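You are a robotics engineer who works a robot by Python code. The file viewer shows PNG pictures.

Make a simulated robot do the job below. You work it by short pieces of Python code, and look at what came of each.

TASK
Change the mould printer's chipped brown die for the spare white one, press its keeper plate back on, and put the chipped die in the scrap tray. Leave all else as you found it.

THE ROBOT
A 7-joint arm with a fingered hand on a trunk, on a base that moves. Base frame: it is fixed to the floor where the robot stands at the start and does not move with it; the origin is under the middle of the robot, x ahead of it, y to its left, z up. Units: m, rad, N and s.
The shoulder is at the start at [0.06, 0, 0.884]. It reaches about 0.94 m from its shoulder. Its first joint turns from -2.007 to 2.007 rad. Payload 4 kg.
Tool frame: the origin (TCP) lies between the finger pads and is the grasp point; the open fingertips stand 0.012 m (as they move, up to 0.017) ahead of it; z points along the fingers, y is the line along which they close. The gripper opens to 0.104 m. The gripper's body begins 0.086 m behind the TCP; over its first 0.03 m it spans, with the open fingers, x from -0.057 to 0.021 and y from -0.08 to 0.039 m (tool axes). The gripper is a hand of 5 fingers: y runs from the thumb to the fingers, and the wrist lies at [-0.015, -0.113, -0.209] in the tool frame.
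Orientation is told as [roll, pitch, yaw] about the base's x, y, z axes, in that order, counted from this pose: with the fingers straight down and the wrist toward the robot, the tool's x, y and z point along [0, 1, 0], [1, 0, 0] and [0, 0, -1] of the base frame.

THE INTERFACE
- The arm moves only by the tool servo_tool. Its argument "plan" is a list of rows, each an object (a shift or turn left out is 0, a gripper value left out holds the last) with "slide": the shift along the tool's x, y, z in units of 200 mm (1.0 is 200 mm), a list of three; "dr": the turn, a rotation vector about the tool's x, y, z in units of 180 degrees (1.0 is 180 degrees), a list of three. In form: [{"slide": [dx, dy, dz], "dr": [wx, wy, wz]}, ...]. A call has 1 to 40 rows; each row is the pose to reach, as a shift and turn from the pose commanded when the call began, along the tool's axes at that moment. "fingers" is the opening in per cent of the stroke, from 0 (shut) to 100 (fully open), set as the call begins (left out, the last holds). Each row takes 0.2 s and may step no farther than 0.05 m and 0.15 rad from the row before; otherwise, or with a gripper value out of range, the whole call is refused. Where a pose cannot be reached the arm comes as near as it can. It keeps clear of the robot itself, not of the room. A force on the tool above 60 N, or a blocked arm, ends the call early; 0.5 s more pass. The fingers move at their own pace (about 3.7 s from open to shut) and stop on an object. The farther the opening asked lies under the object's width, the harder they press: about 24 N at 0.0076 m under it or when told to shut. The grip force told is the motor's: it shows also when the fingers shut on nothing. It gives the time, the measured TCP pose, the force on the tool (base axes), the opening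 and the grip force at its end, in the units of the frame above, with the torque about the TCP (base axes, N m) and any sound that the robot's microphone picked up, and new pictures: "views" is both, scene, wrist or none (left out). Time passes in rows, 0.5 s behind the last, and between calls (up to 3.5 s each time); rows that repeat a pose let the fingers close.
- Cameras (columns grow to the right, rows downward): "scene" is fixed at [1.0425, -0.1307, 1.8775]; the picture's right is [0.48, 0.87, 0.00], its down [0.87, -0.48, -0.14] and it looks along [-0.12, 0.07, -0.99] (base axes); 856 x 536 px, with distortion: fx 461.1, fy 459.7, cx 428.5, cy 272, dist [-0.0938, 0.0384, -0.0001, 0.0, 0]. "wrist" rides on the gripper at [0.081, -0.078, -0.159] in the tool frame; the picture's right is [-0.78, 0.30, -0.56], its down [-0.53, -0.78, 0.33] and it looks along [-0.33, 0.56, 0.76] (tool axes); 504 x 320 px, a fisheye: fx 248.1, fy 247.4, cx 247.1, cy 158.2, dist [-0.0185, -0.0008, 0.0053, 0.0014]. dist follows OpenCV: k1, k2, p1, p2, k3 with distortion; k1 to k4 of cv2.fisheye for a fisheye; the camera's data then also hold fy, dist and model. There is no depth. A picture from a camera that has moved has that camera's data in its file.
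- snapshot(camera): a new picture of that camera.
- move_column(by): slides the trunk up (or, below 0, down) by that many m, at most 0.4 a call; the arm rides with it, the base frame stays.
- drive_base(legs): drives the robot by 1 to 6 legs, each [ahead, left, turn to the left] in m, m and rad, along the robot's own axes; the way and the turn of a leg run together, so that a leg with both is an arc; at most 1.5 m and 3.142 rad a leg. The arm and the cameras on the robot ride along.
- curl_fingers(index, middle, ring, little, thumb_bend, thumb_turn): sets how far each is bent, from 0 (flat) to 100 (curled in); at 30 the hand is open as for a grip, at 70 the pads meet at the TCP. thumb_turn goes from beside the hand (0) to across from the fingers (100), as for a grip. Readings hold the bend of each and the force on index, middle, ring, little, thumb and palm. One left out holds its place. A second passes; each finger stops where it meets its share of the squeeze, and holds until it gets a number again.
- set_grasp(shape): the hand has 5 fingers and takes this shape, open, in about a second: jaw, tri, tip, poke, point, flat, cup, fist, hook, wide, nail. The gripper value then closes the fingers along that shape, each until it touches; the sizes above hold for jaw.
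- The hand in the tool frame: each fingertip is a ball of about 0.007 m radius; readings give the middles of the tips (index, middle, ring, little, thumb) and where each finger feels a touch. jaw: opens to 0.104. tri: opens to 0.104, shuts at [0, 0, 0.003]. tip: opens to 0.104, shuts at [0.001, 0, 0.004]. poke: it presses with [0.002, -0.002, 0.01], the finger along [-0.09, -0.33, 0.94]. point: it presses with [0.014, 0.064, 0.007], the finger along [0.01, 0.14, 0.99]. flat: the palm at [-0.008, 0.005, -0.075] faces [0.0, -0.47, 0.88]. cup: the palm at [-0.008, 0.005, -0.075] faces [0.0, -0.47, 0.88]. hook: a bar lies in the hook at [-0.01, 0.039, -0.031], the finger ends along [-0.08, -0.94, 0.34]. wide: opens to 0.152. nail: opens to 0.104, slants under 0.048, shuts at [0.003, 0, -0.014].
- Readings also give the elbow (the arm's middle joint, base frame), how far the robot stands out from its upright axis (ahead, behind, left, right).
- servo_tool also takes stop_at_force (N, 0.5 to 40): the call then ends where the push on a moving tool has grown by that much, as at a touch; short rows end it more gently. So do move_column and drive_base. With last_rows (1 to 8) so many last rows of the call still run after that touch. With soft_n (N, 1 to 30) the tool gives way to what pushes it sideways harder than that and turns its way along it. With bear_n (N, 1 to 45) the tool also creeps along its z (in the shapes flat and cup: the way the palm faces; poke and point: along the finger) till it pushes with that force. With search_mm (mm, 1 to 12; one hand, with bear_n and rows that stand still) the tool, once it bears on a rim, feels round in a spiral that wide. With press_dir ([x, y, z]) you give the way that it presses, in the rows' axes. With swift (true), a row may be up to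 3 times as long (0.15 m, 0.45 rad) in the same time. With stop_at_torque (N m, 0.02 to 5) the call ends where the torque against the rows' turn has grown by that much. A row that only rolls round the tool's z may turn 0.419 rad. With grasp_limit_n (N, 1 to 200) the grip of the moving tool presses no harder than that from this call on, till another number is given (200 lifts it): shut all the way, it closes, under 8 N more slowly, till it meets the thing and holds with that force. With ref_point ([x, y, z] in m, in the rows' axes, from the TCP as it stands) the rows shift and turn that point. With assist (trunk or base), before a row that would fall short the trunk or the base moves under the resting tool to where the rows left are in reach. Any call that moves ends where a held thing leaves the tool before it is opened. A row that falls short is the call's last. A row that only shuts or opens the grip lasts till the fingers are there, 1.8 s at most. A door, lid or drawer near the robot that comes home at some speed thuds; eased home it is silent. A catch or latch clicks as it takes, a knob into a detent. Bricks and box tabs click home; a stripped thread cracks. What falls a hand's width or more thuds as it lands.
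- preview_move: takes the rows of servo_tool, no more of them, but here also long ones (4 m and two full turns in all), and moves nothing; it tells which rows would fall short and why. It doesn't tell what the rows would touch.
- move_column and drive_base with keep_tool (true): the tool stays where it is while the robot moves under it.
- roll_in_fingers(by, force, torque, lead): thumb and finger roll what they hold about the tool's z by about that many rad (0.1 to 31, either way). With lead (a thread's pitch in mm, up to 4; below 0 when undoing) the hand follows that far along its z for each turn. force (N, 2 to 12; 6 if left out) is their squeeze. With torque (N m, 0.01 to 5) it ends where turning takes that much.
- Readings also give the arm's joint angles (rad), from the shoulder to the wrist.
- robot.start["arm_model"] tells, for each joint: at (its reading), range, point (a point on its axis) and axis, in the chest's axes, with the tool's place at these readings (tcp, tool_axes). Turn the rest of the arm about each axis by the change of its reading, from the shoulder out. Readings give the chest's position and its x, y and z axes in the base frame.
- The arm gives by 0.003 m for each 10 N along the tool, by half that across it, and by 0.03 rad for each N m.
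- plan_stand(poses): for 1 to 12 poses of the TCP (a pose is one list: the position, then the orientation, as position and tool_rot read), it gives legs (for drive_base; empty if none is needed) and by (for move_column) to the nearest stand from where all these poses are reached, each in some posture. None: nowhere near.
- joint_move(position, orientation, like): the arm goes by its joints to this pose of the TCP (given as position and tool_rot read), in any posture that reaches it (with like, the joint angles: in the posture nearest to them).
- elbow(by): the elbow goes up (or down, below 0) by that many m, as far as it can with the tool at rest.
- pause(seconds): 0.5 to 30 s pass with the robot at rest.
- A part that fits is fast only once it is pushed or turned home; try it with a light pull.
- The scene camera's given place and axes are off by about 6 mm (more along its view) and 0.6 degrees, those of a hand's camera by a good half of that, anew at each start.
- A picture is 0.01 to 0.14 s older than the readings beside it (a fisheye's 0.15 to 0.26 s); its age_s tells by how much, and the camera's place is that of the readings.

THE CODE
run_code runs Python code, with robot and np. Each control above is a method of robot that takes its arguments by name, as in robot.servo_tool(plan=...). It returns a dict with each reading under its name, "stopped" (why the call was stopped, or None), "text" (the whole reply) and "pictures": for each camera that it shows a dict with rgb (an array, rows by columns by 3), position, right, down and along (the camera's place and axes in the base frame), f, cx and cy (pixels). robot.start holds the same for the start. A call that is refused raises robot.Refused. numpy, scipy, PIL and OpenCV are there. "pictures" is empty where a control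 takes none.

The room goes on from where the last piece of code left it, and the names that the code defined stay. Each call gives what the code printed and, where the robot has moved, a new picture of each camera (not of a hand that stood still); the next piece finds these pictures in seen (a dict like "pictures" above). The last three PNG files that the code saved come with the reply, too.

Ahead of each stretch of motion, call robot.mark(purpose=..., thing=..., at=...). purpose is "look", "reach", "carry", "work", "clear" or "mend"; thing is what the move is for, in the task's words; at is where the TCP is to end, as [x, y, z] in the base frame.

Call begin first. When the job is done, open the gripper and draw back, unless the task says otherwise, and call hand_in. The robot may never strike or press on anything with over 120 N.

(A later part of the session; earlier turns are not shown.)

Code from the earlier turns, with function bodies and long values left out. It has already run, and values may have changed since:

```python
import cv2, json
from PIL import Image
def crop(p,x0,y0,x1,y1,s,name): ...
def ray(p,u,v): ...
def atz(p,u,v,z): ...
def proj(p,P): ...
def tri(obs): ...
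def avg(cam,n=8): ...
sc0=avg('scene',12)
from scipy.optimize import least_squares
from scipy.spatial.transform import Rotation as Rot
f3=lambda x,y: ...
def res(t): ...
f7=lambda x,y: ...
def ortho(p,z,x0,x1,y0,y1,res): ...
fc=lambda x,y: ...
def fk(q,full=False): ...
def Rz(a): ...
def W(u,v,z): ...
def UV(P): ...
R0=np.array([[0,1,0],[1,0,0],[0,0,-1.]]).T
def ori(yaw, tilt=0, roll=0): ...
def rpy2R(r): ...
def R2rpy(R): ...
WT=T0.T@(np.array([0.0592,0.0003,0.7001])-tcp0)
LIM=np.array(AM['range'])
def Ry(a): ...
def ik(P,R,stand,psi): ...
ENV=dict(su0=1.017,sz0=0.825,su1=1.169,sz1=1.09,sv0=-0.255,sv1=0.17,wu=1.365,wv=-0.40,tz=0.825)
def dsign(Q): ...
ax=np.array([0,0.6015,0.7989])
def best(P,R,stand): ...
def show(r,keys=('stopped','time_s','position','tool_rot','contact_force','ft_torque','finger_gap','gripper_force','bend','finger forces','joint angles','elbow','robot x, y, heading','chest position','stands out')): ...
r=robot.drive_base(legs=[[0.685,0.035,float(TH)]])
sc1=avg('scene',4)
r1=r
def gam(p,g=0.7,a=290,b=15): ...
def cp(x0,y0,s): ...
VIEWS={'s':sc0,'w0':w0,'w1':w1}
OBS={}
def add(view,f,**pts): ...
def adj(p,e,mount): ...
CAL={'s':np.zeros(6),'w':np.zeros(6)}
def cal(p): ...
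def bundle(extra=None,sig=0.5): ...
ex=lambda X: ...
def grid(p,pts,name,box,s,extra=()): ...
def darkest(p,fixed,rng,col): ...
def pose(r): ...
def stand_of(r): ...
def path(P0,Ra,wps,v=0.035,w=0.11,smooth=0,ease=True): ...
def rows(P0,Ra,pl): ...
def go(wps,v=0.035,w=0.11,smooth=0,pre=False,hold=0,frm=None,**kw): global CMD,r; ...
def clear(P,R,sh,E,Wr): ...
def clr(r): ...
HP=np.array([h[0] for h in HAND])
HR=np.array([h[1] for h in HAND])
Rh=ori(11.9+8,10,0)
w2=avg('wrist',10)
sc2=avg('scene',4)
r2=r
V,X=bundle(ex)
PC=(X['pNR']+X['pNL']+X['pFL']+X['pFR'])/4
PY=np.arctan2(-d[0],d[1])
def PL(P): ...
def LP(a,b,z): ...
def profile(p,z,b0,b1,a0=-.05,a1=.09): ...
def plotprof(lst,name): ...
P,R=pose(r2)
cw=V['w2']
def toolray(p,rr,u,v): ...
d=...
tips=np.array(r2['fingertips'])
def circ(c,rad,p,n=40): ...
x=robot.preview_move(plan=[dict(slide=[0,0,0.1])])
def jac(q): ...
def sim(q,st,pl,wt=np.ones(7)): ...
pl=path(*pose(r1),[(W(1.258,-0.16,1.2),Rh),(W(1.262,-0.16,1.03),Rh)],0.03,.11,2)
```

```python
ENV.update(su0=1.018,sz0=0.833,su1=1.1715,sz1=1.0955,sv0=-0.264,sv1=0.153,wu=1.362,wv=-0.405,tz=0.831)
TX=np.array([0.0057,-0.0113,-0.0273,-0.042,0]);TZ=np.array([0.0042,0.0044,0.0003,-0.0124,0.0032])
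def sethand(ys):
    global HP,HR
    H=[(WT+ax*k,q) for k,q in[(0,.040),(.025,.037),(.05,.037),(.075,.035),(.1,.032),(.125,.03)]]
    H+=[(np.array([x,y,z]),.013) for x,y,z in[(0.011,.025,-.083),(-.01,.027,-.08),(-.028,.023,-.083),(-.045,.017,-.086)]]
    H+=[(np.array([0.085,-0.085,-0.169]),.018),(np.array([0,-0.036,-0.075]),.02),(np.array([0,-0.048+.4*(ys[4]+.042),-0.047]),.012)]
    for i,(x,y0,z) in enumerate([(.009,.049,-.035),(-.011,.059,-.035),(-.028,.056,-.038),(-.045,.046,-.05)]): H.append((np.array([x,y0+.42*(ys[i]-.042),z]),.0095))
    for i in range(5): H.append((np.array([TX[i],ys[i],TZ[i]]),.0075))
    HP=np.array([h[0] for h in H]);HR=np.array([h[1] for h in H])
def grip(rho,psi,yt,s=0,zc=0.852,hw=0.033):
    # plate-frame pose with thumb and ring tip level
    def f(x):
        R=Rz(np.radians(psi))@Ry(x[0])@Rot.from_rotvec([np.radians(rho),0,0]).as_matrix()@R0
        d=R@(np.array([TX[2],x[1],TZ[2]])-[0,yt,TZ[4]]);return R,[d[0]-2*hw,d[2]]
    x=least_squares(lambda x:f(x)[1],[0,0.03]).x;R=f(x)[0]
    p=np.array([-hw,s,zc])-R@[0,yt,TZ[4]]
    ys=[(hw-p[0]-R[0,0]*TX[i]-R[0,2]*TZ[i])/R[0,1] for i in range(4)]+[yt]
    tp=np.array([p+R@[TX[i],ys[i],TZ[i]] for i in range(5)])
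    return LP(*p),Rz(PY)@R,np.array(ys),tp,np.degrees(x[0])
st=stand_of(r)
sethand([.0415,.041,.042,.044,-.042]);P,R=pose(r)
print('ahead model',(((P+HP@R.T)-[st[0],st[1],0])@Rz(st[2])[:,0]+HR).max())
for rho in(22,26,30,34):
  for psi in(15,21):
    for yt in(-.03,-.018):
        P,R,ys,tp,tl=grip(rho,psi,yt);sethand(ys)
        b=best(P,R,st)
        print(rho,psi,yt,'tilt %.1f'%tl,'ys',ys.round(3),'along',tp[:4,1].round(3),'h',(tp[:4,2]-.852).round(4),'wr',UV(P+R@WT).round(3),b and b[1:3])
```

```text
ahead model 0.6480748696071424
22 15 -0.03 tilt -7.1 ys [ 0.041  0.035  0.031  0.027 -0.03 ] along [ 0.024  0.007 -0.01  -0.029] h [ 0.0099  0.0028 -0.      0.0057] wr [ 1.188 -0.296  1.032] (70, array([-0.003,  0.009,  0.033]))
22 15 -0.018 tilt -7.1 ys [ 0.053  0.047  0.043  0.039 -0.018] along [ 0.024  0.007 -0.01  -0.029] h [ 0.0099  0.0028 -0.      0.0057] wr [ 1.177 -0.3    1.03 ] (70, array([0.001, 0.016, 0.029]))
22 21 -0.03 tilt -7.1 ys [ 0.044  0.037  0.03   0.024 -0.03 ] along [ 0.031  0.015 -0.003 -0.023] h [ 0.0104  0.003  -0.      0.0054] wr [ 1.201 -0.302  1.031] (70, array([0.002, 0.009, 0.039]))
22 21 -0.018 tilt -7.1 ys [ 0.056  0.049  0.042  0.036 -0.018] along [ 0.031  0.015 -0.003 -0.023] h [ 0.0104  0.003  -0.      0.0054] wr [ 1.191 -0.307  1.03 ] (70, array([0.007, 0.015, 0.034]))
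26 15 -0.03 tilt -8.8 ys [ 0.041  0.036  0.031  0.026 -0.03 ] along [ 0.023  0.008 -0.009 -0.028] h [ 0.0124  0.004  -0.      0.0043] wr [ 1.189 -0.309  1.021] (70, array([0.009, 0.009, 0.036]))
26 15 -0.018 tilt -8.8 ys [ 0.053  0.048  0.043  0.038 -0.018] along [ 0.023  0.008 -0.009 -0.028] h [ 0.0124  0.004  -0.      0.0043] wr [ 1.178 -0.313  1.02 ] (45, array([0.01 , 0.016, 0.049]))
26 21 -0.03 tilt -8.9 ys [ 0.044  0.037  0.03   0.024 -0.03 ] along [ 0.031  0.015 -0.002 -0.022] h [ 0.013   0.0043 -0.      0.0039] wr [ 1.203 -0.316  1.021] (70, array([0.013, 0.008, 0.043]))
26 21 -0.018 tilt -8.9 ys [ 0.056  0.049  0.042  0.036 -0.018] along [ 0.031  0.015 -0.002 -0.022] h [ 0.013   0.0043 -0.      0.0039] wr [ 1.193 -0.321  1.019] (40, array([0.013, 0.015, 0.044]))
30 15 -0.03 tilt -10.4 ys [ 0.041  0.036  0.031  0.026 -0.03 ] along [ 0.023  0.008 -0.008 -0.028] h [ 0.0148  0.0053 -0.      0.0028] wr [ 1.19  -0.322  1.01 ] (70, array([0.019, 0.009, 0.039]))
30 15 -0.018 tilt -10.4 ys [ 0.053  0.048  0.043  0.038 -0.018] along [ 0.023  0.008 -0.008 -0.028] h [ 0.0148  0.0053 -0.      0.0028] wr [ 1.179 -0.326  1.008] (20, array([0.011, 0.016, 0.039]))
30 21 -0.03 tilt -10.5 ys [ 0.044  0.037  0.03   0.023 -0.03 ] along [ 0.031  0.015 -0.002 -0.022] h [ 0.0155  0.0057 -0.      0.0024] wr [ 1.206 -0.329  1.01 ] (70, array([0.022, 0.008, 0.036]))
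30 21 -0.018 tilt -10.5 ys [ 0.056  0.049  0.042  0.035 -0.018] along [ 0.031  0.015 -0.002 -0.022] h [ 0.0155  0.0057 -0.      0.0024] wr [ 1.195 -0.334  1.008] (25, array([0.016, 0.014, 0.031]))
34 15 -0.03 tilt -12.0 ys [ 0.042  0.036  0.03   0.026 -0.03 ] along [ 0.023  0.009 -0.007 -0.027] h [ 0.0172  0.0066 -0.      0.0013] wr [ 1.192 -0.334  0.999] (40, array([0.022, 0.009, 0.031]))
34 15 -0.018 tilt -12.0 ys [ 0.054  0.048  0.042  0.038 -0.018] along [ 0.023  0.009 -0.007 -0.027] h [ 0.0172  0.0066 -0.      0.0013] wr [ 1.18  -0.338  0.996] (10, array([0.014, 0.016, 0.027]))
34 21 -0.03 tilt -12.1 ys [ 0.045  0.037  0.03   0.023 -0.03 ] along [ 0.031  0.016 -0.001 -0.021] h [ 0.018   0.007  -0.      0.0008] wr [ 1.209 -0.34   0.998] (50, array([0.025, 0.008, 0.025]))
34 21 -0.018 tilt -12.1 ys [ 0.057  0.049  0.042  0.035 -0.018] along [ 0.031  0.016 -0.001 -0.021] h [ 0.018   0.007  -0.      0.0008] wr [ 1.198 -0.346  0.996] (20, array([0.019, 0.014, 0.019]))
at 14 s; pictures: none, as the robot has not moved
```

```python
CR=np.array([[-0.7763,0.2956,-0.5567],[-0.535,-0.7761,0.334],[-0.3334,0.557,0.7606]]);C0=np.array([0.081,-0.078,-0.159])
def cambox(w=.010,h=.010,d0=-.021,d1=-.002): return np.array([C0+np.array([a,b,c])@CR for a in(-w,0,w) for b in(-h,0,h) for c in(d0,(d0+d1)/2,d1)])
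CB=cambox()
P,R=pose(r1);grid(cal(sc1),P+CB@R.T,'a.png',(670,160,770,250),10)
P,R=pose(r2);grid(cal(sc2),np.vstack([P+CB@R.T,circ(P+R@WT,.038,cal(sc2),80),circ(np.array(r2['elbow']),.05,cal(sc2),120)]),'b.png',(300,170,640,470),4)
def camclr(P,R): return dsign(UV(P+CB@R.T)).min()
for rho in(26,30):
  for psi in(18,24):
    for yt in(-.036,-.03,-.024):
        P,R,ys,tp,tl=grip(rho,psi,yt,s=-0.003);sethand(ys)
        b=best(P,R,st)
        print(rho,psi,yt,'along',tp[1:4,1].round(3),'cam',UV(P+R@CB.mean(0)).round(3),[round(camclr(P+[0,0,h],R),3) for h in(0,.015,.03)],b[1:3])
```

```text
26 18 -0.036 along [ 0.008 -0.009 -0.028] cam [ 1.185 -0.203  1.033] [np.float64(0.03), np.float64(0.022), np.float64(0.014)] (70, array([0.011, 0.005, 0.042]))
26 18 -0.03 along [ 0.008 -0.009 -0.028] cam [ 1.18  -0.206  1.032] [np.float64(0.025), np.float64(0.018), np.float64(0.01)] (70, array([0.014, 0.009, 0.039]))
26 18 -0.024 along [ 0.008 -0.009 -0.028] cam [ 1.174 -0.208  1.031] [np.float64(0.021), np.float64(0.013), np.float64(0.006)] (65, array([0.016, 0.012, 0.038]))
26 24 -0.036 along [ 0.016 -0.002 -0.022] cam [ 1.189 -0.211  1.033] [np.float64(0.033), np.float64(0.025), np.float64(0.017)] (70, array([0.013, 0.005, 0.046]))
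26 24 -0.03 along [ 0.016 -0.002 -0.022] cam [ 1.183 -0.213  1.032] [np.float64(0.029), np.float64(0.021), np.float64(0.013)] (70, array([0.016, 0.008, 0.044]))
26 24 -0.024 along [ 0.016 -0.002 -0.022] cam [ 1.178 -0.216  1.031] [np.float64(0.025), np.float64(0.017), np.float64(0.009)] (70, array([0.019, 0.011, 0.041]))
30 18 -0.036 along [ 0.009 -0.008 -0.028] cam [ 1.186 -0.217  1.03 ] [np.float64(0.031), np.float64(0.024), np.float64(0.016)] (70, array([0.02 , 0.005, 0.039]))
30 18 -0.03 along [ 0.009 -0.008 -0.028] cam [ 1.18  -0.22   1.029] [np.float64(0.027), np.float64(0.02), np.float64(0.012)] (60, array([0.022, 0.008, 0.036]))
30 18 -0.024 along [ 0.009 -0.008 -0.028] cam [ 1.175 -0.222  1.028] [np.float64(0.023), np.float64(0.015), np.float64(0.008)] (35, array([0.018, 0.012, 0.034]))
30 24 -0.036 along [ 0.016 -0.001 -0.022] cam [ 1.191 -0.225  1.03 ] [np.float64(0.036), np.float64(0.028), np.float64(0.021)] (70, array([0.021, 0.005, 0.034]))
30 24 -0.03 along [ 0.016 -0.001 -0.022] cam [ 1.185 -0.228  1.029] [np.float64(0.032), np.float64(0.024), np.float64(0.017)] (70, array([0.024, 0.008, 0.031]))
30 24 -0.024 along [ 0.016 -0.001 -0.022] cam [ 1.18  -0.23   1.028] [np.float64(0.028), np.float64(0.02), np.float64(0.013)] (45, array([0.023, 0.011, 0.028]))
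at 14 s; pictures: a.png, b.png
```

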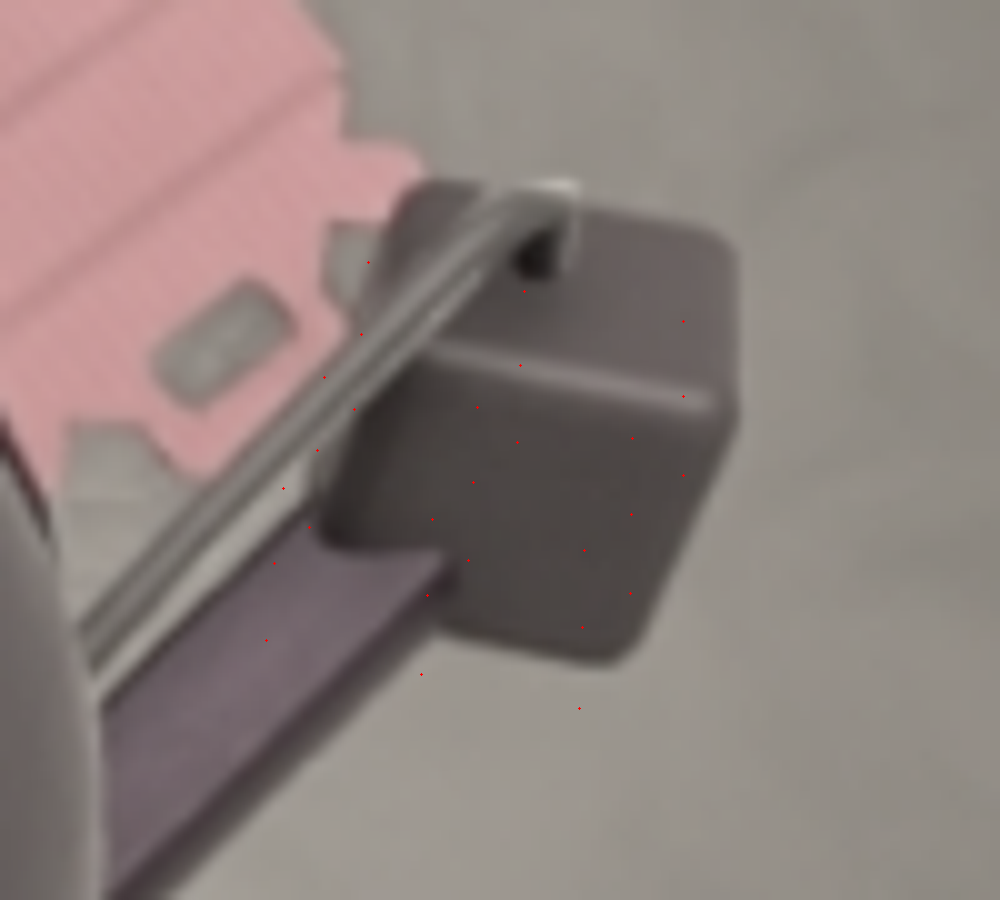

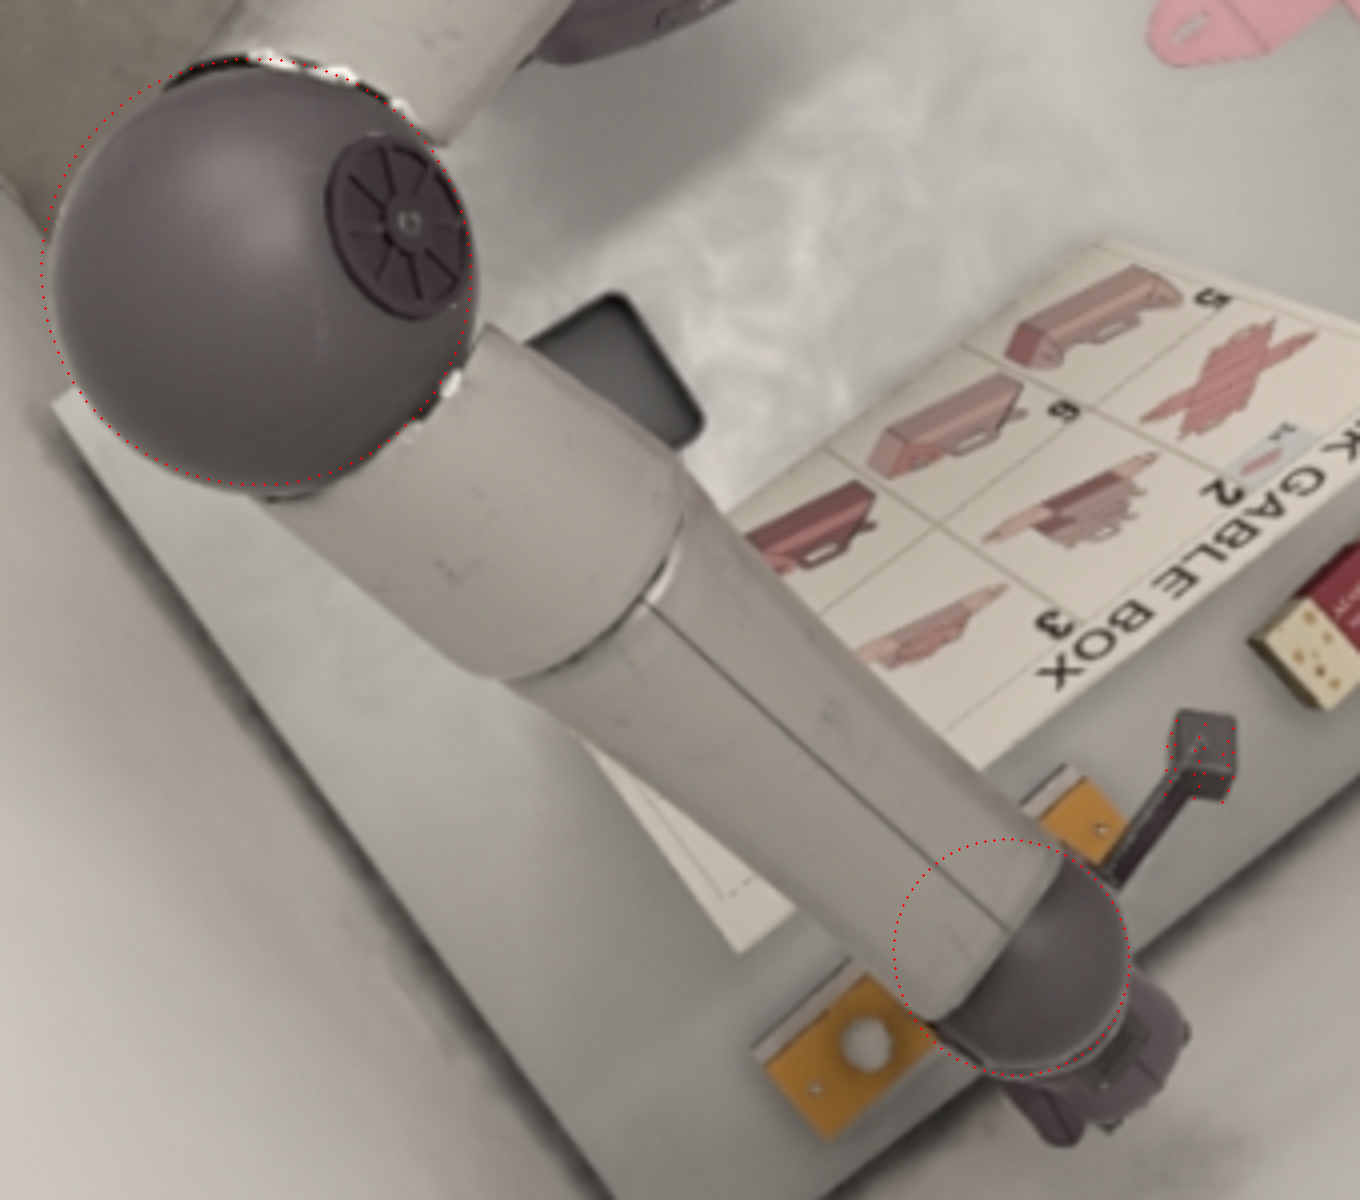

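```python
CB=cambox(d0=-.028,d1=-.006)
PG,RG,ysG,tpG,tl=grip(28,22,-0.03,s=-0.002);print(ysG,tpG)
def tilted(R,deg): return Rz(PY)@Ry(np.radians(deg))@Rz(-PY)@R
def off(P,a,b,z): return P+Rz(PY)@np.array([a,b,z])
def clear(P,R,sh,E,Wr):
    t=np.linspace(0,1,30)[:,None];m=np.arange(len(HP))!=10
    Q=np.vstack([P+HP[m]@R.T,E+(Wr-E)*t,sh+(E-sh)*t]);rr=np.r_[HR[m],np.linspace(.042,.037,30),np.full(30,.052)]
    Q=UV(Q)
    return np.array([(dsign(Q)-rr).min(),(ENV['wu']-Q[:,0]-rr).min(),(Q[:,1]-ENV['wv']-rr).min(),camclr(P,R)])
def check(wps,v=.03,w=.11,smooth=0,q=None,frm=None,st=None,every=1,obj=None):
    P0,Ra=frm or pose(r);st=st or stand_of(r);pl=path(P0,Ra,wps,v,w,smooth)
    sh=np.array([st[0],st[1],st[3]])+Rz(st[2])@[.0596,0,0];o=sim(r['joint angles'] if q is None else q,st,pl)
    for i,((P,R),(q,E,e)) in enumerate(zip(pl,o)):
        if i%every==0 or i==len(pl)-1:
            s=''
            if obj is not None:
                Q=UV(P+obj@R.T);s='obj %.3f %.3f %.3f zmin %.3f'%(dsign(Q).min(),ENV['wu']-Q[:,0].max(),Q[:,1].min()-ENV['wv'],Q[:,2].min())
            print(i,UV(P).round(3),'E',UV(E).round(3),'clr',clear(P,R,sh,E,P+R@WT).round(3),q.round(2),'ERR %.3f'%e if e>.002 else '',s)
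    return o[-1][0],pl[-1]
sethand([.044,.0425,.0355,.029,-.0365])
check([(off(PG,-.002,0,.085),tilted(RG,9)),(off(PG,0,0,.035),tilted(RG,3)),(off(PG,0,0,.02),RG),(PG,RG)],v=.012,w=.06)
```

```text
[ 0.0448  0.0373  0.03    0.023  -0.03  ] [[ 0.033   0.0306  0.8664]
 [ 0.033   0.0145  0.8571]
 [ 0.033  -0.0028  0.852 ]
 [ 0.033  -0.0232  0.8551]
 [-0.033  -0.002   0.852 ]]
0 [ 1.263 -0.159  1.028] E [ 0.911 -0.272  1.446] clr [0.045 0.024 0.081 0.103] [ 1.03  1.09  0.92  1.61 -0.98  0.51  0.01]  
1 [ 1.265 -0.16   1.02 ] E [ 0.906 -0.287  1.424] clr [0.05  0.022 0.066 0.098] [ 1.06  1.16  0.97  1.58 -0.95  0.53 -0.07]  
2 [ 1.267 -0.16   1.012] E [ 0.902 -0.299  1.401] clr [0.054 0.021 0.054 0.093] [ 1.09  1.23  1.01  1.54 -0.92  0.57 -0.16]  
3 [ 1.269 -0.16   1.003] E [ 0.898 -0.31   1.377] clr [0.05  0.019 0.043 0.087] [ 1.12  1.3   1.06  1.5  -0.89  0.61 -0.24]  
4 [ 1.27  -0.16   0.995] E [ 0.895 -0.318  1.354] clr [0.046 0.017 0.035 0.08 ] [ 1.14  1.37  1.09  1.45 -0.86  0.65 -0.32]  
5 [ 1.272 -0.161  0.987] E [ 0.893 -0.323  1.331] clr [0.042 0.015 0.03  0.073] [ 1.15  1.44  1.13  1.4  -0.82  0.7  -0.39]  
6 [ 1.274 -0.161  0.979] E [ 0.892 -0.326  1.309] clr [0.038 0.013 0.027 0.066] [ 1.15  1.5   1.16  1.35 -0.79  0.75 -0.46]  
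7 [ 1.276 -0.161  0.97 ] E [ 0.892 -0.327  1.287] clr [0.034 0.011 0.026 0.058] [ 1.16  1.56  1.19  1.29 -0.76  0.8  -0.53]  
8 [ 1.278 -0.161  0.962] E [ 0.893 -0.326  1.267] clr [0.034 0.009 0.027 0.05 ] [ 1.15  1.62  1.22  1.23 -0.73  0.85 -0.6 ]  
9 [ 1.279 -0.162  0.954] E [ 0.896 -0.323  1.248] clr [0.034 0.007 0.03  0.043] [ 1.14  1.67  1.24  1.16 -0.7   0.91 -0.66]  
10 [ 1.281 -0.162  0.946] E [ 0.9   -0.319  1.23 ] clr [0.031 0.005 0.034 0.037] [ 1.12  1.73  1.27  1.09 -0.67  0.97 -0.72]  
11 [ 1.282 -0.162  0.935] E [ 0.898 -0.317  1.22 ] clr [0.026 0.004 0.036 0.027] [ 1.13  1.76  1.28  1.07 -0.67  0.96 -0.76]  
12 [ 1.282 -0.162  0.923] E [ 0.896 -0.316  1.21 ] clr [0.022 0.004 0.037 0.016] [ 1.13  1.78  1.28  1.06 -0.68  0.95 -0.8 ]  
13 [ 1.283 -0.162  0.912] E [ 0.894 -0.315  1.2  ] clr [0.021 0.004 0.038 0.005] [ 1.14  1.81  1.29  1.05 -0.68  0.93 -0.84]  
14 [ 1.283 -0.162  0.9  ] E [ 0.891 -0.313  1.189] clr [0.021 0.005 0.04  0.008] [ 1.14  1.84  1.29  1.04 -0.68  0.92 -0.88]  
15 [ 1.283 -0.162  0.889] E [ 0.888 -0.311  1.178] clr [0.02  0.005 0.04  0.011] [ 1.15  1.88  1.3   1.03 -0.69  0.91 -0.93]  
16 [ 1.283 -0.162  0.877] E [ 0.884 -0.308  1.166] clr [0.02  0.006 0.04  0.014] [ 1.15  1.91  1.31  1.02 -0.69  0.9  -0.98]  
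17 [ 1.283 -0.162  0.866] E [ 0.886 -0.304  1.159] clr [0.019 0.006 0.04  0.02 ] [ 1.14  1.93  1.31  0.99 -0.69  0.9  -1.  ]  
18 [ 1.283 -0.162  0.86 ] E [ 0.887 -0.302  1.156] clr [0.018 0.006 0.04  0.022] [ 1.14  1.95  1.31  0.97 -0.69  0.9  -1.01]
at 14 s; pictures: none, as the robot has not moved
```

```python
sethand([.0415,.041,.042,.044,-.042])
wp=[(off(PG,-.014,0,.085),tilted(RG,13))]
check(wp,v=.02,w=.08,every=2)
robot.mark(purpose='reach',thing='keeper plate',at=PG.tolist())
go(wp,v=.02,w=.08)
w3=avg('wrist',10);sc3=avg('scene',4);r3=r
crop(gam(w3),0,0,504,320,3,'a.png')
P,R=pose(r);st=stand_of(r)
print('ahead model',(((P+HP@R.T)-[st[0],st[1],0])@Rz(st[2])[:,0]+HR).max())
```

```text
0 [ 1.263 -0.16   1.027] E [ 0.91  -0.274  1.443] clr [0.043 0.023 0.079 0.103] [ 1.03  1.1   0.93  1.61 -0.98  0.51 -0.  ]  
2 [ 1.265 -0.16   1.005] E [ 0.9   -0.307  1.384] clr [0.05  0.02  0.046 0.09 ] [ 1.11  1.28  1.04  1.5  -0.88  0.62 -0.22]  
4 [ 1.266 -0.161  0.983] E [ 0.894 -0.323  1.326] clr [0.04  0.017 0.03  0.073] [ 1.14  1.45  1.13  1.38 -0.8   0.74 -0.4 ]  
6 [ 1.268 -0.162  0.961] E [ 0.896 -0.325  1.273] clr [0.033 0.014 0.028 0.054] [ 1.14  1.6   1.19  1.22 -0.72  0.89 -0.57]  
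8 [ 1.269 -0.163  0.945] E [ 0.902 -0.319  1.238] clr [0.034 0.012 0.034 0.04 ] [ 1.12  1.7   1.24  1.08 -0.66  1.01 -0.68]  
stopped: None | time_s: 16.2 | position: [1.2786, -0.0023, 0.9442] | tool_rot: [0.572, 0.046, 0.592] | contact_force: [-1.3, 0.3, -0.7] | ft_torque: [-0.04, 0.0, 0.0] | finger_gap: 0.069 | gripper_force: 0.1 | bend: [44.0, 44.0, 43.0, 43.0, 44.0, 99.0] | finger forces: [0.1, 0.1, 0.1, 0.0, 0.0, 0.0] | joint angles: [1.121, 1.696, 1.237, 1.089, -0.661, 1.011, -0.677] | elbow: [0.9371, -0.2016, 1.2403] | robot x, y, heading: [0.6841, 0.0821, 0.135] | chest position: [0.6852, 0.0797, 1.2845] | stands out: [0.661, 0.276, 0.276, 0.385]
  * joints allow a turn about the tool's z of [2.793, -0.873]
uv [ 1.2682 -0.1625  0.9442] err [-0.0013  0.0002 -0.0006] [-0.0034  0.0031  0.003 ] elbow uv [ 0.9044 -0.3175  1.2403] clear [0.0331 0.0126 0.0355 0.0398]
ahead model 0.6586360813453886
at 16 s; pictures: scene, wrist, a.png
```

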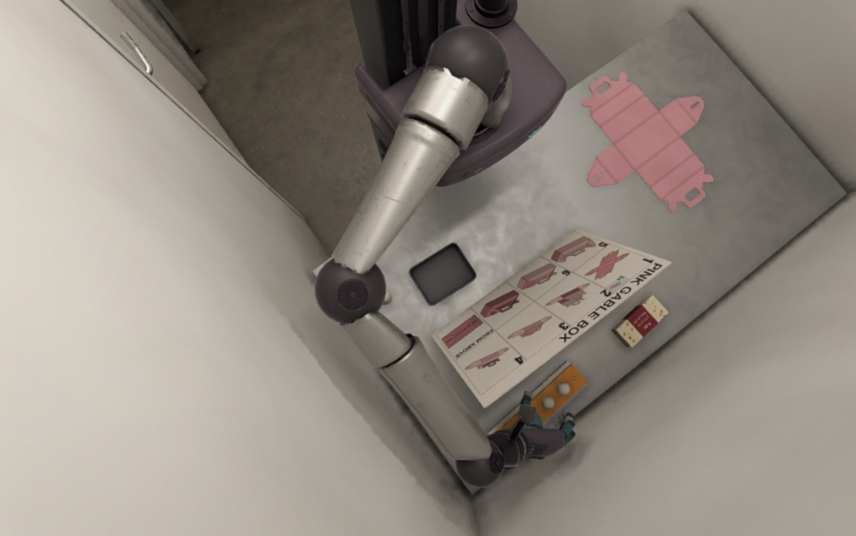

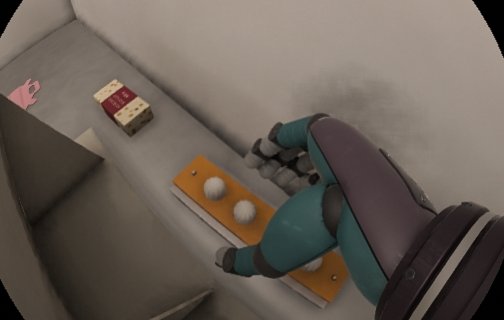

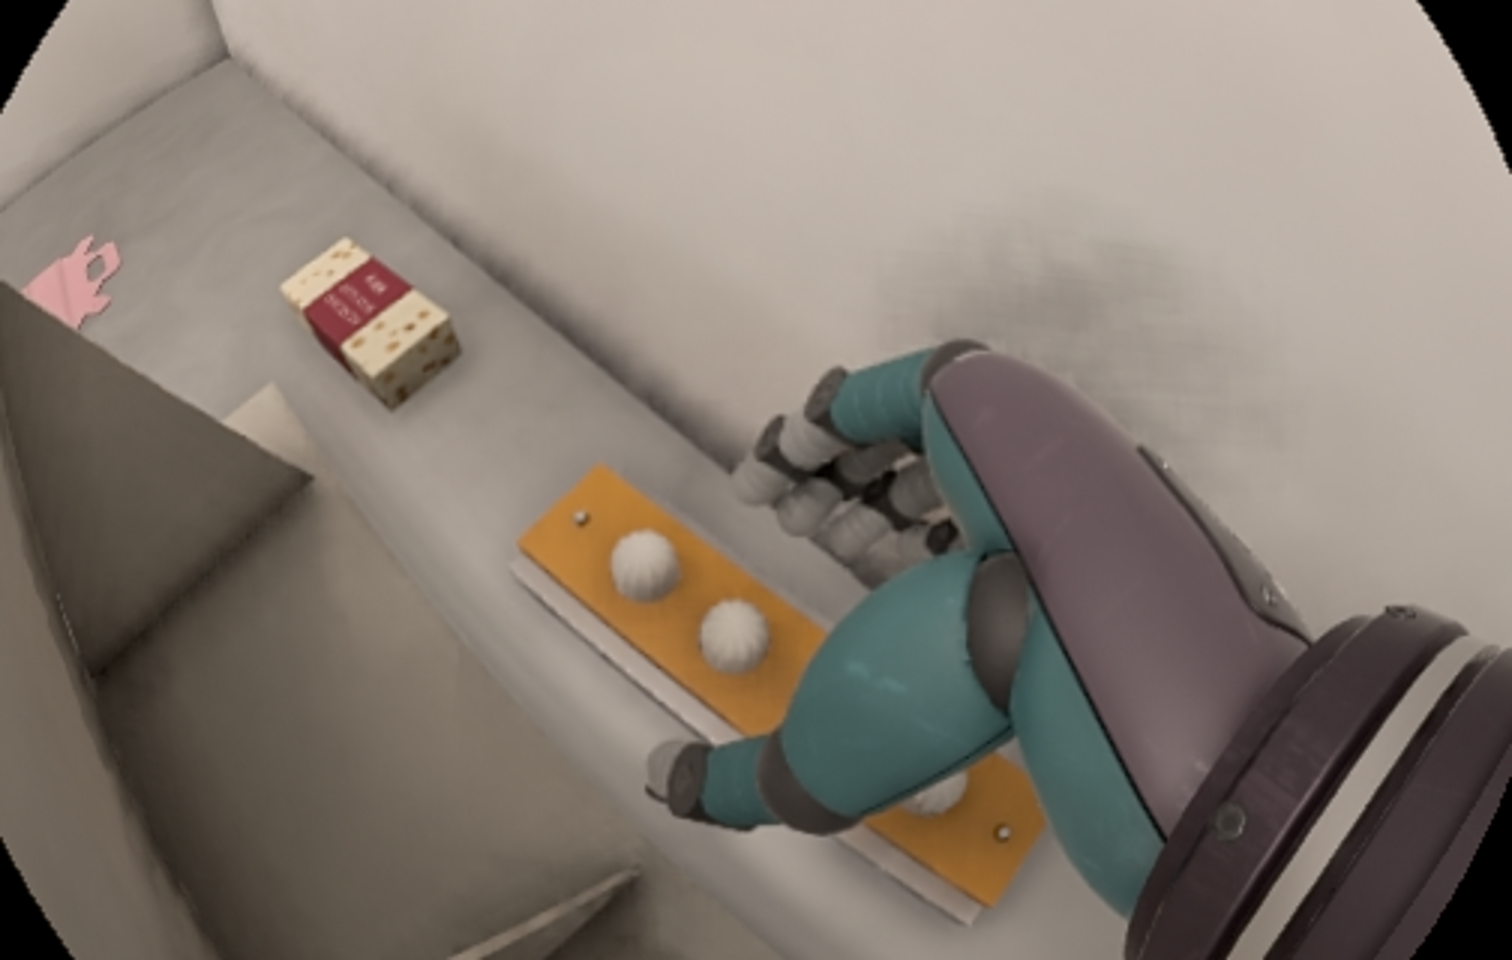

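```python
crop(gam(w3),160,145,280,255,10,'a.png')
crop(gam(w3),275,240,360,320,12,'b.png')
crop(gam(w3),55,0,165,145,8,'c.png')
```

```text
at 16 s; pictures: a.png, b.png, c.png
```

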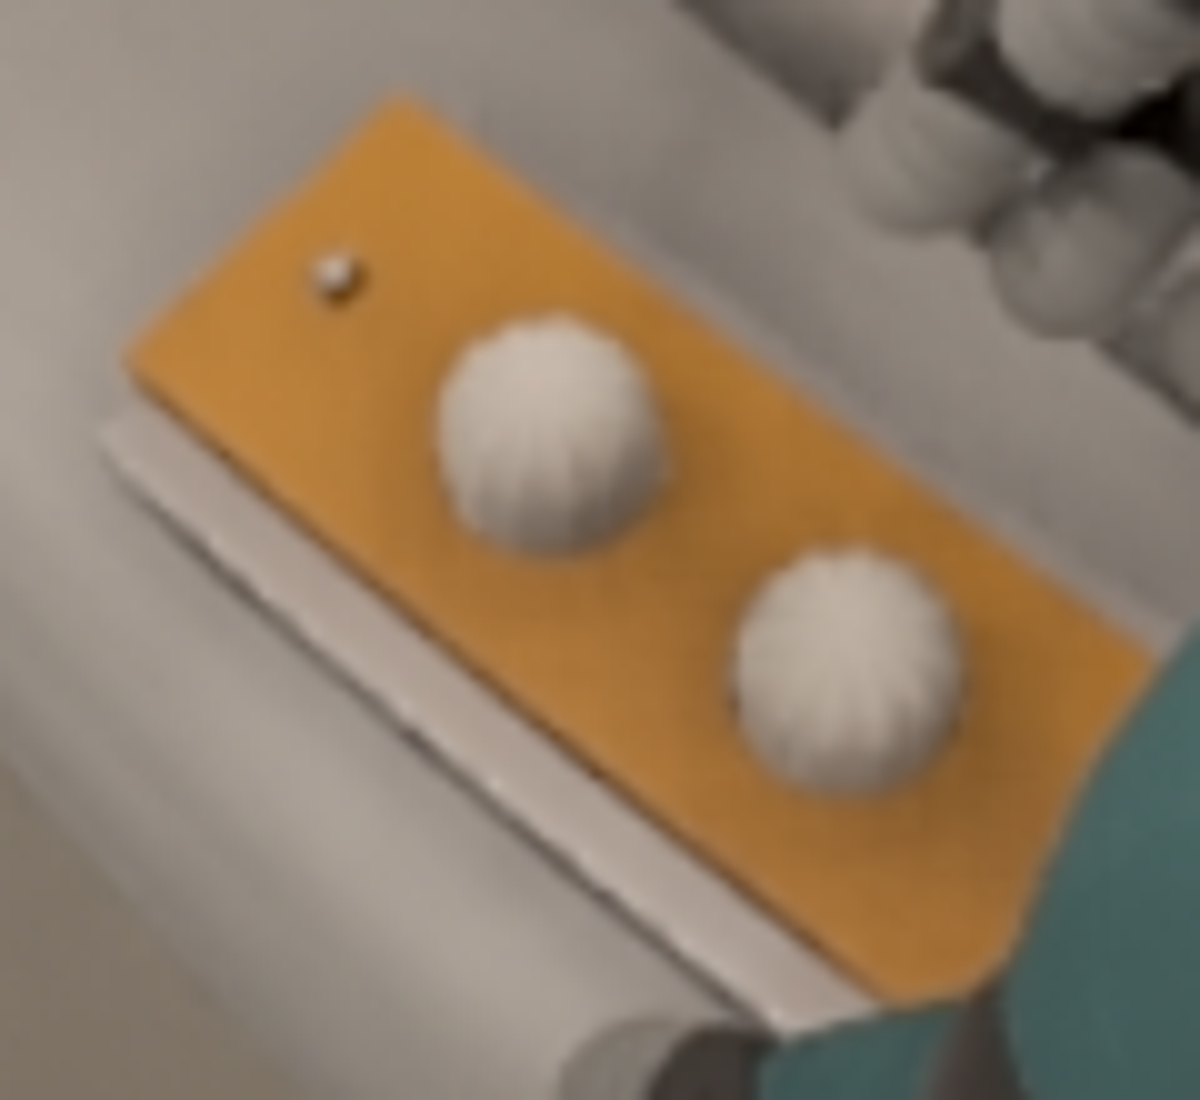

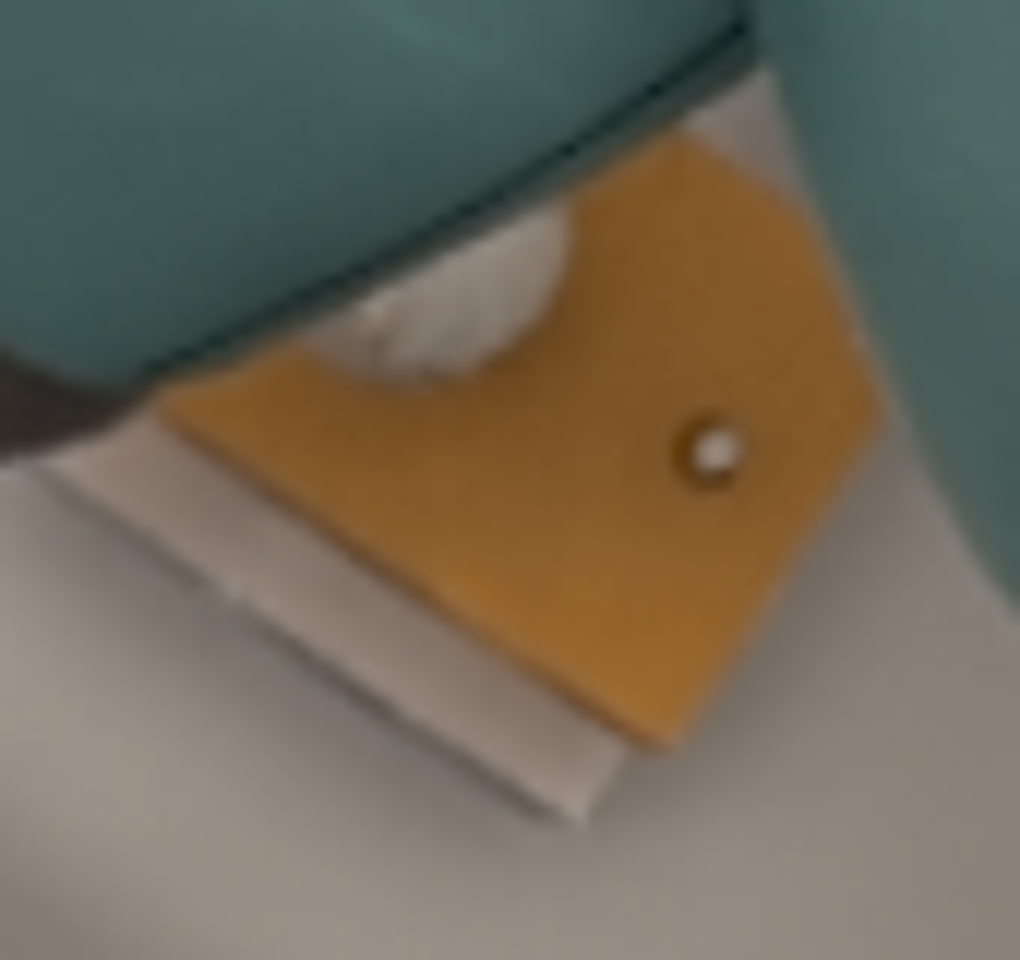

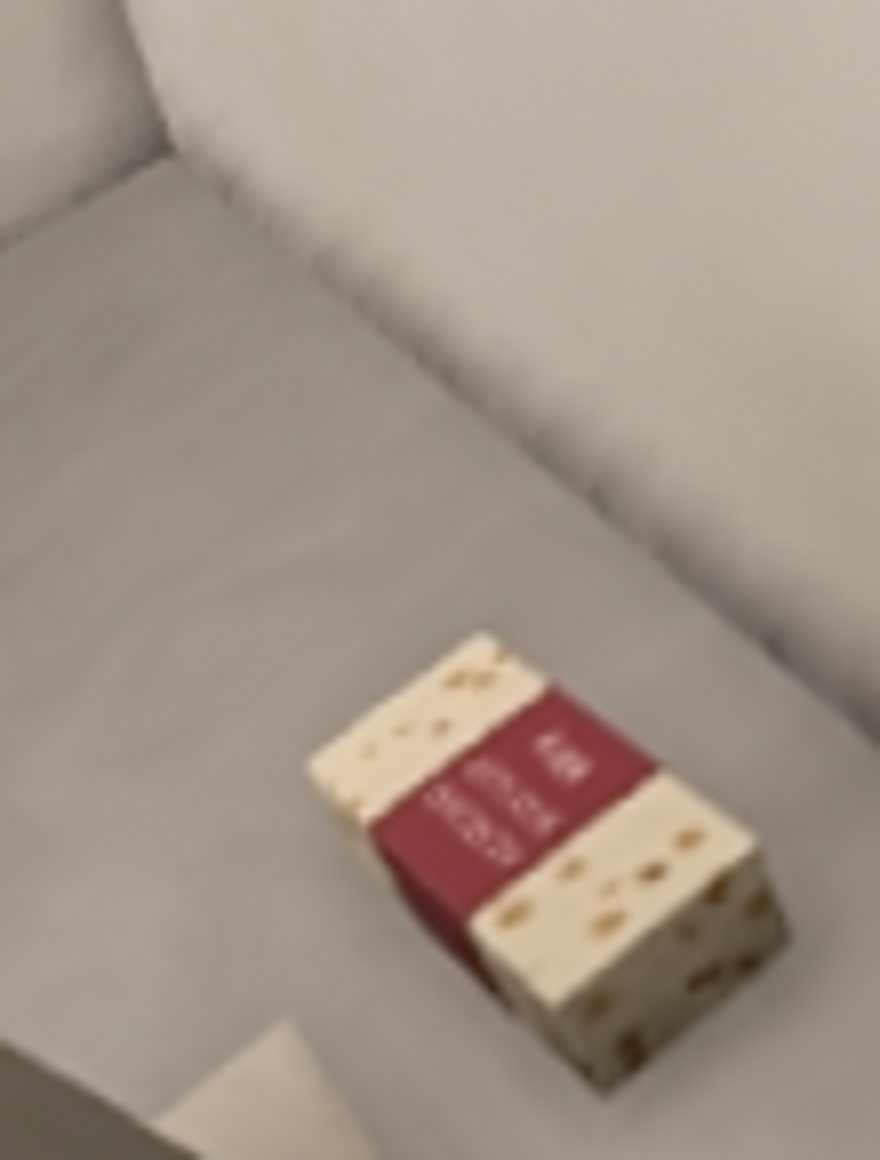

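```python
VIEWS['w3']=w3
add('w3',cp(160,145,10),pNL=(119,357),pFL=(401,89),pinL=(337,275),bNL=(96,438))
add('w3',cp(275,240,12),pNR=(672,750),pinR=(714,451),bNR=(582,826))
add('w3',cp(55,0,8),nFL=(485,629),nNL=(303,766),nFR=(760,837),nNR=(553,1008),nB=(606,1098),n1=(652,874),n2=(690,839),n3=(607,923),n4=(441,727),n5=(553,685),n6=(662,768),tFL=(178,153))
add('w2',cp(110,120,8),bNL=(86,357))
add('s',cp(480,350,9),bNL=(785,100),bNR=(72,746))
OBS['tFL']['s']=(846,194)
# fingertip ball centres seen in w3 (tool frame position -> pixel)
TIPOBS=[(np.mean([r2['fingertips'],r3['fingertips']],0)[i],cp(160,145,10)(*xy)) for i,xy in[(0,(918,158)),(1,(1068,262))]]+[(np.mean([r2['fingertips'],r3['fingertips']],0)[4],(224.7,255.3))]
P,R=pose(r3);WTOOL=dict(w3);WTOOL.update(position=R.T@(w3['position']-P),right=R.T@w3['right'],down=R.T@w3['down'],along=R.T@w3['along'])
print({k:WTOOL[k] for k in('position','right','down','along')})
def bundle(extra=None,sig=0.4,showk=None):
    names=[k for k in OBS if len(OBS[k])>1]
    X0=np.array([tri([(cal(VIEWS[v]),*uv) for v,uv in OBS[k].items()])[0] for k in names])
    vs=[v for v in VIEWS if v!='s'];nv=len(vs)
    def unpack(x):
        V={'s':adj(VIEWS['s'],x[:6],0)}
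        for i,v in enumerate(vs): V[v]=adj(VIEWS[v],x[6:12]+x[12+6*i:18+6*i],0)
        return V,dict(zip(names,x[12+6*nv:].reshape(-1,3)))
    def res(x):
        V,X=unpack(x)
        o=[x[:3]/[.004,.004,.008],x[3:6]/.007,x[6:9]/[.0025,.0025,.004],x[9:12]/.005]
        for i,v in enumerate(vs): o.append(x[12+6*i:18+6*i]/(np.array([.0004]*3+[.001]*3)*(4 if v=='w0' else 1)))
        for v in V:
            ks=[k for k in names if v in OBS[k]]
            if ks:o.append(((proj(V[v],[X[k] for k in ks])-[OBS[k][v] for k in ks])/sig).ravel())
        o.append(((proj(adj(WTOOL,x[6:12],0),[t[0] for t in TIPOBS])-[t[1] for t in TIPOBS])/1.0).ravel())
        if extra:o.append(np.array(extra(X)))
        return np.concatenate(o)
    s=least_squares(res,np.r_[CAL['s'],CAL['w'],np.zeros(6*nv),X0.ravel()],loss='soft_l1',f_scale=2,x_scale=.001)
    CAL['s']=s.x[:6];CAL['w']=s.x[6:12];V,X=unpack(s.x)
    sd=np.sqrt(np.diag(np.linalg.inv(s.jac.T@s.jac)))
    print('cost',s.cost,CAL,sd[6:12]);print('tips',(proj(cal(WTOOL),[t[0] for t in TIPOBS])-[t[1] for t in TIPOBS]).ravel())
    for i,k in enumerate(names):
        if showk is None or k[0] in showk: print(k,X[k],'uv',UV(X[k])[:2],'pl',PL(X[k])[:2],'sd',sd[12+6*nv+3*i:][:3],{v:round(float(np.linalg.norm(proj(V[v],X[k])-uv)),1) for v,uv in OBS[k].items()})
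    return V,X
ex=lambda X:[(X['sBR'][2]-X['sBL'][2])/.001,(X['sTR'][2]-X['sTL'][2])/.001,(X['bNR'][2]-X['bNL'][2])/.0003,(X['pinR'][2]-X['pinL'][2])/.0003,(X['tFR'][2]-X['nB'][2])/.0005,(X['tFL'][2]-X['nB'][2])/.0005]+[(X['pNR'][2]-X[k][2])/.0003 for k in('pNL','pFL','pFR')]
V,X=bundle(ex)
PC=(X['pNR']+X['pNL']+X['pFL']+X['pFR'])/4;d=X['pNL']+X['pFL']-X['pNR']-X['pFR'];PY=np.arctan2(-d[0],d[1]);print(PC,np.degrees(PY))
plotprof([profile(V['w3'],PC[2],0.015,0.11),profile(V['w3'],PC[2],-0.115,-0.085),profile(V['w3'],PC[2],0.1,0.11)],'a.png');print(PL(V['w3']['position']))
```

```text
{'position': array([ 0.0805, -0.079 , -0.1575]), 'right': array([-0.7761,  0.2955, -0.557 ]), 'down': array([-0.5355, -0.7755,  0.3347]), 'along': array([-0.3331,  0.5581,  0.76  ])}
cost 24.95083780348162 {'s': array([ 0.0001,  0.0024,  0.    , -0.007 , -0.0088, -0.0052]), 'w': array([-0.0007, -0.0015,  0.0033, -0.0035,  0.004 , -0.0014])} [0.0006 0.0007 0.0013 0.0021 0.002  0.0027]
tips [-0.1755 -0.3078 -0.2973  0.2202  0.094  -0.3195]
sBR [ 1.0452 -0.136   0.8301] uv [ 1.02   -0.2659] pl [-0.2768 -0.074 ] sd [0.0013 0.0012 0.0024] {'s': 0.3, 'w1': 0.2, 'w0': 0.1}
sBL [0.9901 0.2759 0.8302] uv [1.0169 0.1496] pl [-0.2446  0.3402] sd [0.0015 0.0018 0.0026] {'s': 0.6, 'w1': 0.7}
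sTL [1.1386 0.2981 1.0919] uv [1.1669 0.153 ] pl [-0.0948  0.331 ] sd [0.0013 0.0022 0.0038] {'s': 0.4, 'w1': 0.5}
sTR [ 1.1954 -0.115   1.0919] uv [ 1.1716 -0.2639] pl [-0.1256 -0.0849] sd [0.0013 0.0012 0.0036] {'s': 0.1, 'w1': 0.1}
tFR [ 1.3961 -0.2242  0.826 ] uv [ 1.357  -0.3974] pl [ 0.0479 -0.2337] sd [0.0016 0.0014 0.0024] {'s': 0.2, 'w1': 0.4, 'w0': 0.1}
nFL [1.2606 0.3576 0.8552] uv [1.2955 0.1968] pl [0.037  0.3637] sd [0.0014 0.0017 0.0021] {'s': 0.3, 'w1': 0.2, 'w2': 0.4, 'w3': 0.2}
nNL [1.2081 0.3454 0.8549] uv [1.2419 0.1912] pl [-0.0169  0.3627] sd [0.0013 0.0016 0.0021] {'s': 0.4, 'w1': 0.3, 'w2': 0.4, 'w3': 0.3}
nFR [1.2859 0.2413 0.8561] uv [1.306  0.0782] pl [0.0374 0.2446] sd [0.0011 0.0014 0.002 ] {'s': 0.5, 'w1': 0.2, 'w2': 0.4, 'w3': 0.2}
pNR [ 1.3023 -0.1275  0.8504] uv [ 1.276  -0.2897] pl [-0.0236 -0.1194] sd [0.0009 0.001  0.0016] {'s': 0.1, 'w1': 0.3, 'w3': 0.2}
pNL [1.2516 0.1054 0.8504] uv [ 1.2549 -0.0523] pl [-0.0246  0.1189] sd [0.0009 0.0009 0.0016] {'s': 0.5, 'w1': 0.2, 'w2': 0.3, 'w3': 0.3}
pFL [1.3024 0.1165 0.8504] uv [ 1.3067 -0.0477] pl [0.0274 0.1191] sd [0.0009 0.0009 0.0016] {'s': 0.1, 'w1': 0.4, 'w2': 0.2, 'w3': 0.3}
pFR [ 1.3538 -0.1175  0.8504] uv [ 1.3284 -0.2863] pl [ 0.0288 -0.1204] sd [0.0011 0.0011 0.0016] {'s': 0.2, 'w1': 0.2, 'w2': 0.1}
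pinR [ 1.3249 -0.1089  0.8507] uv [ 1.3008 -0.2741] pl [ 0.0023 -0.106 ] sd [0.001  0.0009 0.0018] {'s': 0.0, 'w1': 0.4, 'w2': 0.3, 'w3': 0.2}
pinL [1.2799 0.0979 0.8507] uv [ 1.2821 -0.0633] pl [0.0016 0.1057] sd [0.0009 0.0009 0.0018] {'s': 0.1, 'w1': 0.3, 'w2': 0.1, 'w3': 0.1}
nNR [1.234  0.2322 0.8521] uv [1.2534 0.0757] pl [-0.0152  0.2466] sd [0.0011 0.0015 0.0022] {'w2': 0.1, 's': 0.1, 'w3': 0.0}
nB [1.2349 0.2301 0.8259] uv [1.254  0.0735] pl [-0.0148  0.2444] sd [0.0011 0.0014 0.0023] {'w2': 0.4, 's': 0.3, 'w3': 0.5}
n1 [1.2646 0.2496 0.8542] uv [1.2859 0.0891] pl [0.0183 0.2572] sd [0.0011 0.0015 0.0022] {'w2': 0.2, 's': 0.1, 'w3': 0.3}
n2 [1.2747 0.2531 0.8544] uv [1.2964 0.0913] pl [0.0289 0.2585] sd [0.0012 0.0016 0.0022] {'w2': 0.2, 's': 0.1, 'w3': 0.1}
n3 [1.2515 0.2428 0.8548] uv [1.2721 0.084 ] pl [0.0041 0.2533] sd [0.0011 0.0015 0.0022] {'w2': 0.1, 's': 0.1, 'w3': 0.1}
n4 [1.2407 0.3293 0.8559] uv [1.2722 0.1712] pl [0.0116 0.3401] sd [0.0013 0.0018 0.0022] {'w2': 0.1, 's': 0.1, 'w3': 0.1}
n5 [1.2678 0.3233 0.8551] uv [1.2984 0.1619] pl [0.0369 0.3286] sd [0.0013 0.0018 0.0023] {'w2': 0.2, 's': 0.1, 'w3': 0.2}
n6 [1.2781 0.2772 0.8549] uv [1.3028 0.1148] pl [0.0373 0.2814] sd [0.0012 0.0017 0.0022] {'w2': 0.1, 's': 0.2, 'w3': 0.2}
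bNL [1.2433 0.1037 0.838 ] uv [ 1.2465 -0.0529] pl [-0.033  0.119] sd [0.0009 0.001  0.0021] {'w3': 0.3, 'w2': 0.3, 's': 0.5}
bNR [ 1.294  -0.1297  0.838 ] uv [ 1.2676 -0.2909] pl [-0.0322 -0.1199] sd [0.001  0.001  0.0021] {'w3': 0.1, 's': 0.2}
tFL [1.2415 0.9277 0.8261] uv [1.3479 0.7648] pl [0.1374 0.9252] sd [0.0029 0.0046 0.0024] {'w3': 0.8, 's': 0.1}
[ 1.3025 -0.0058  0.8504] 12.34365770805797
[-0.0798 -0.0314  1.1218]
at 16 s; pictures: a.png
```

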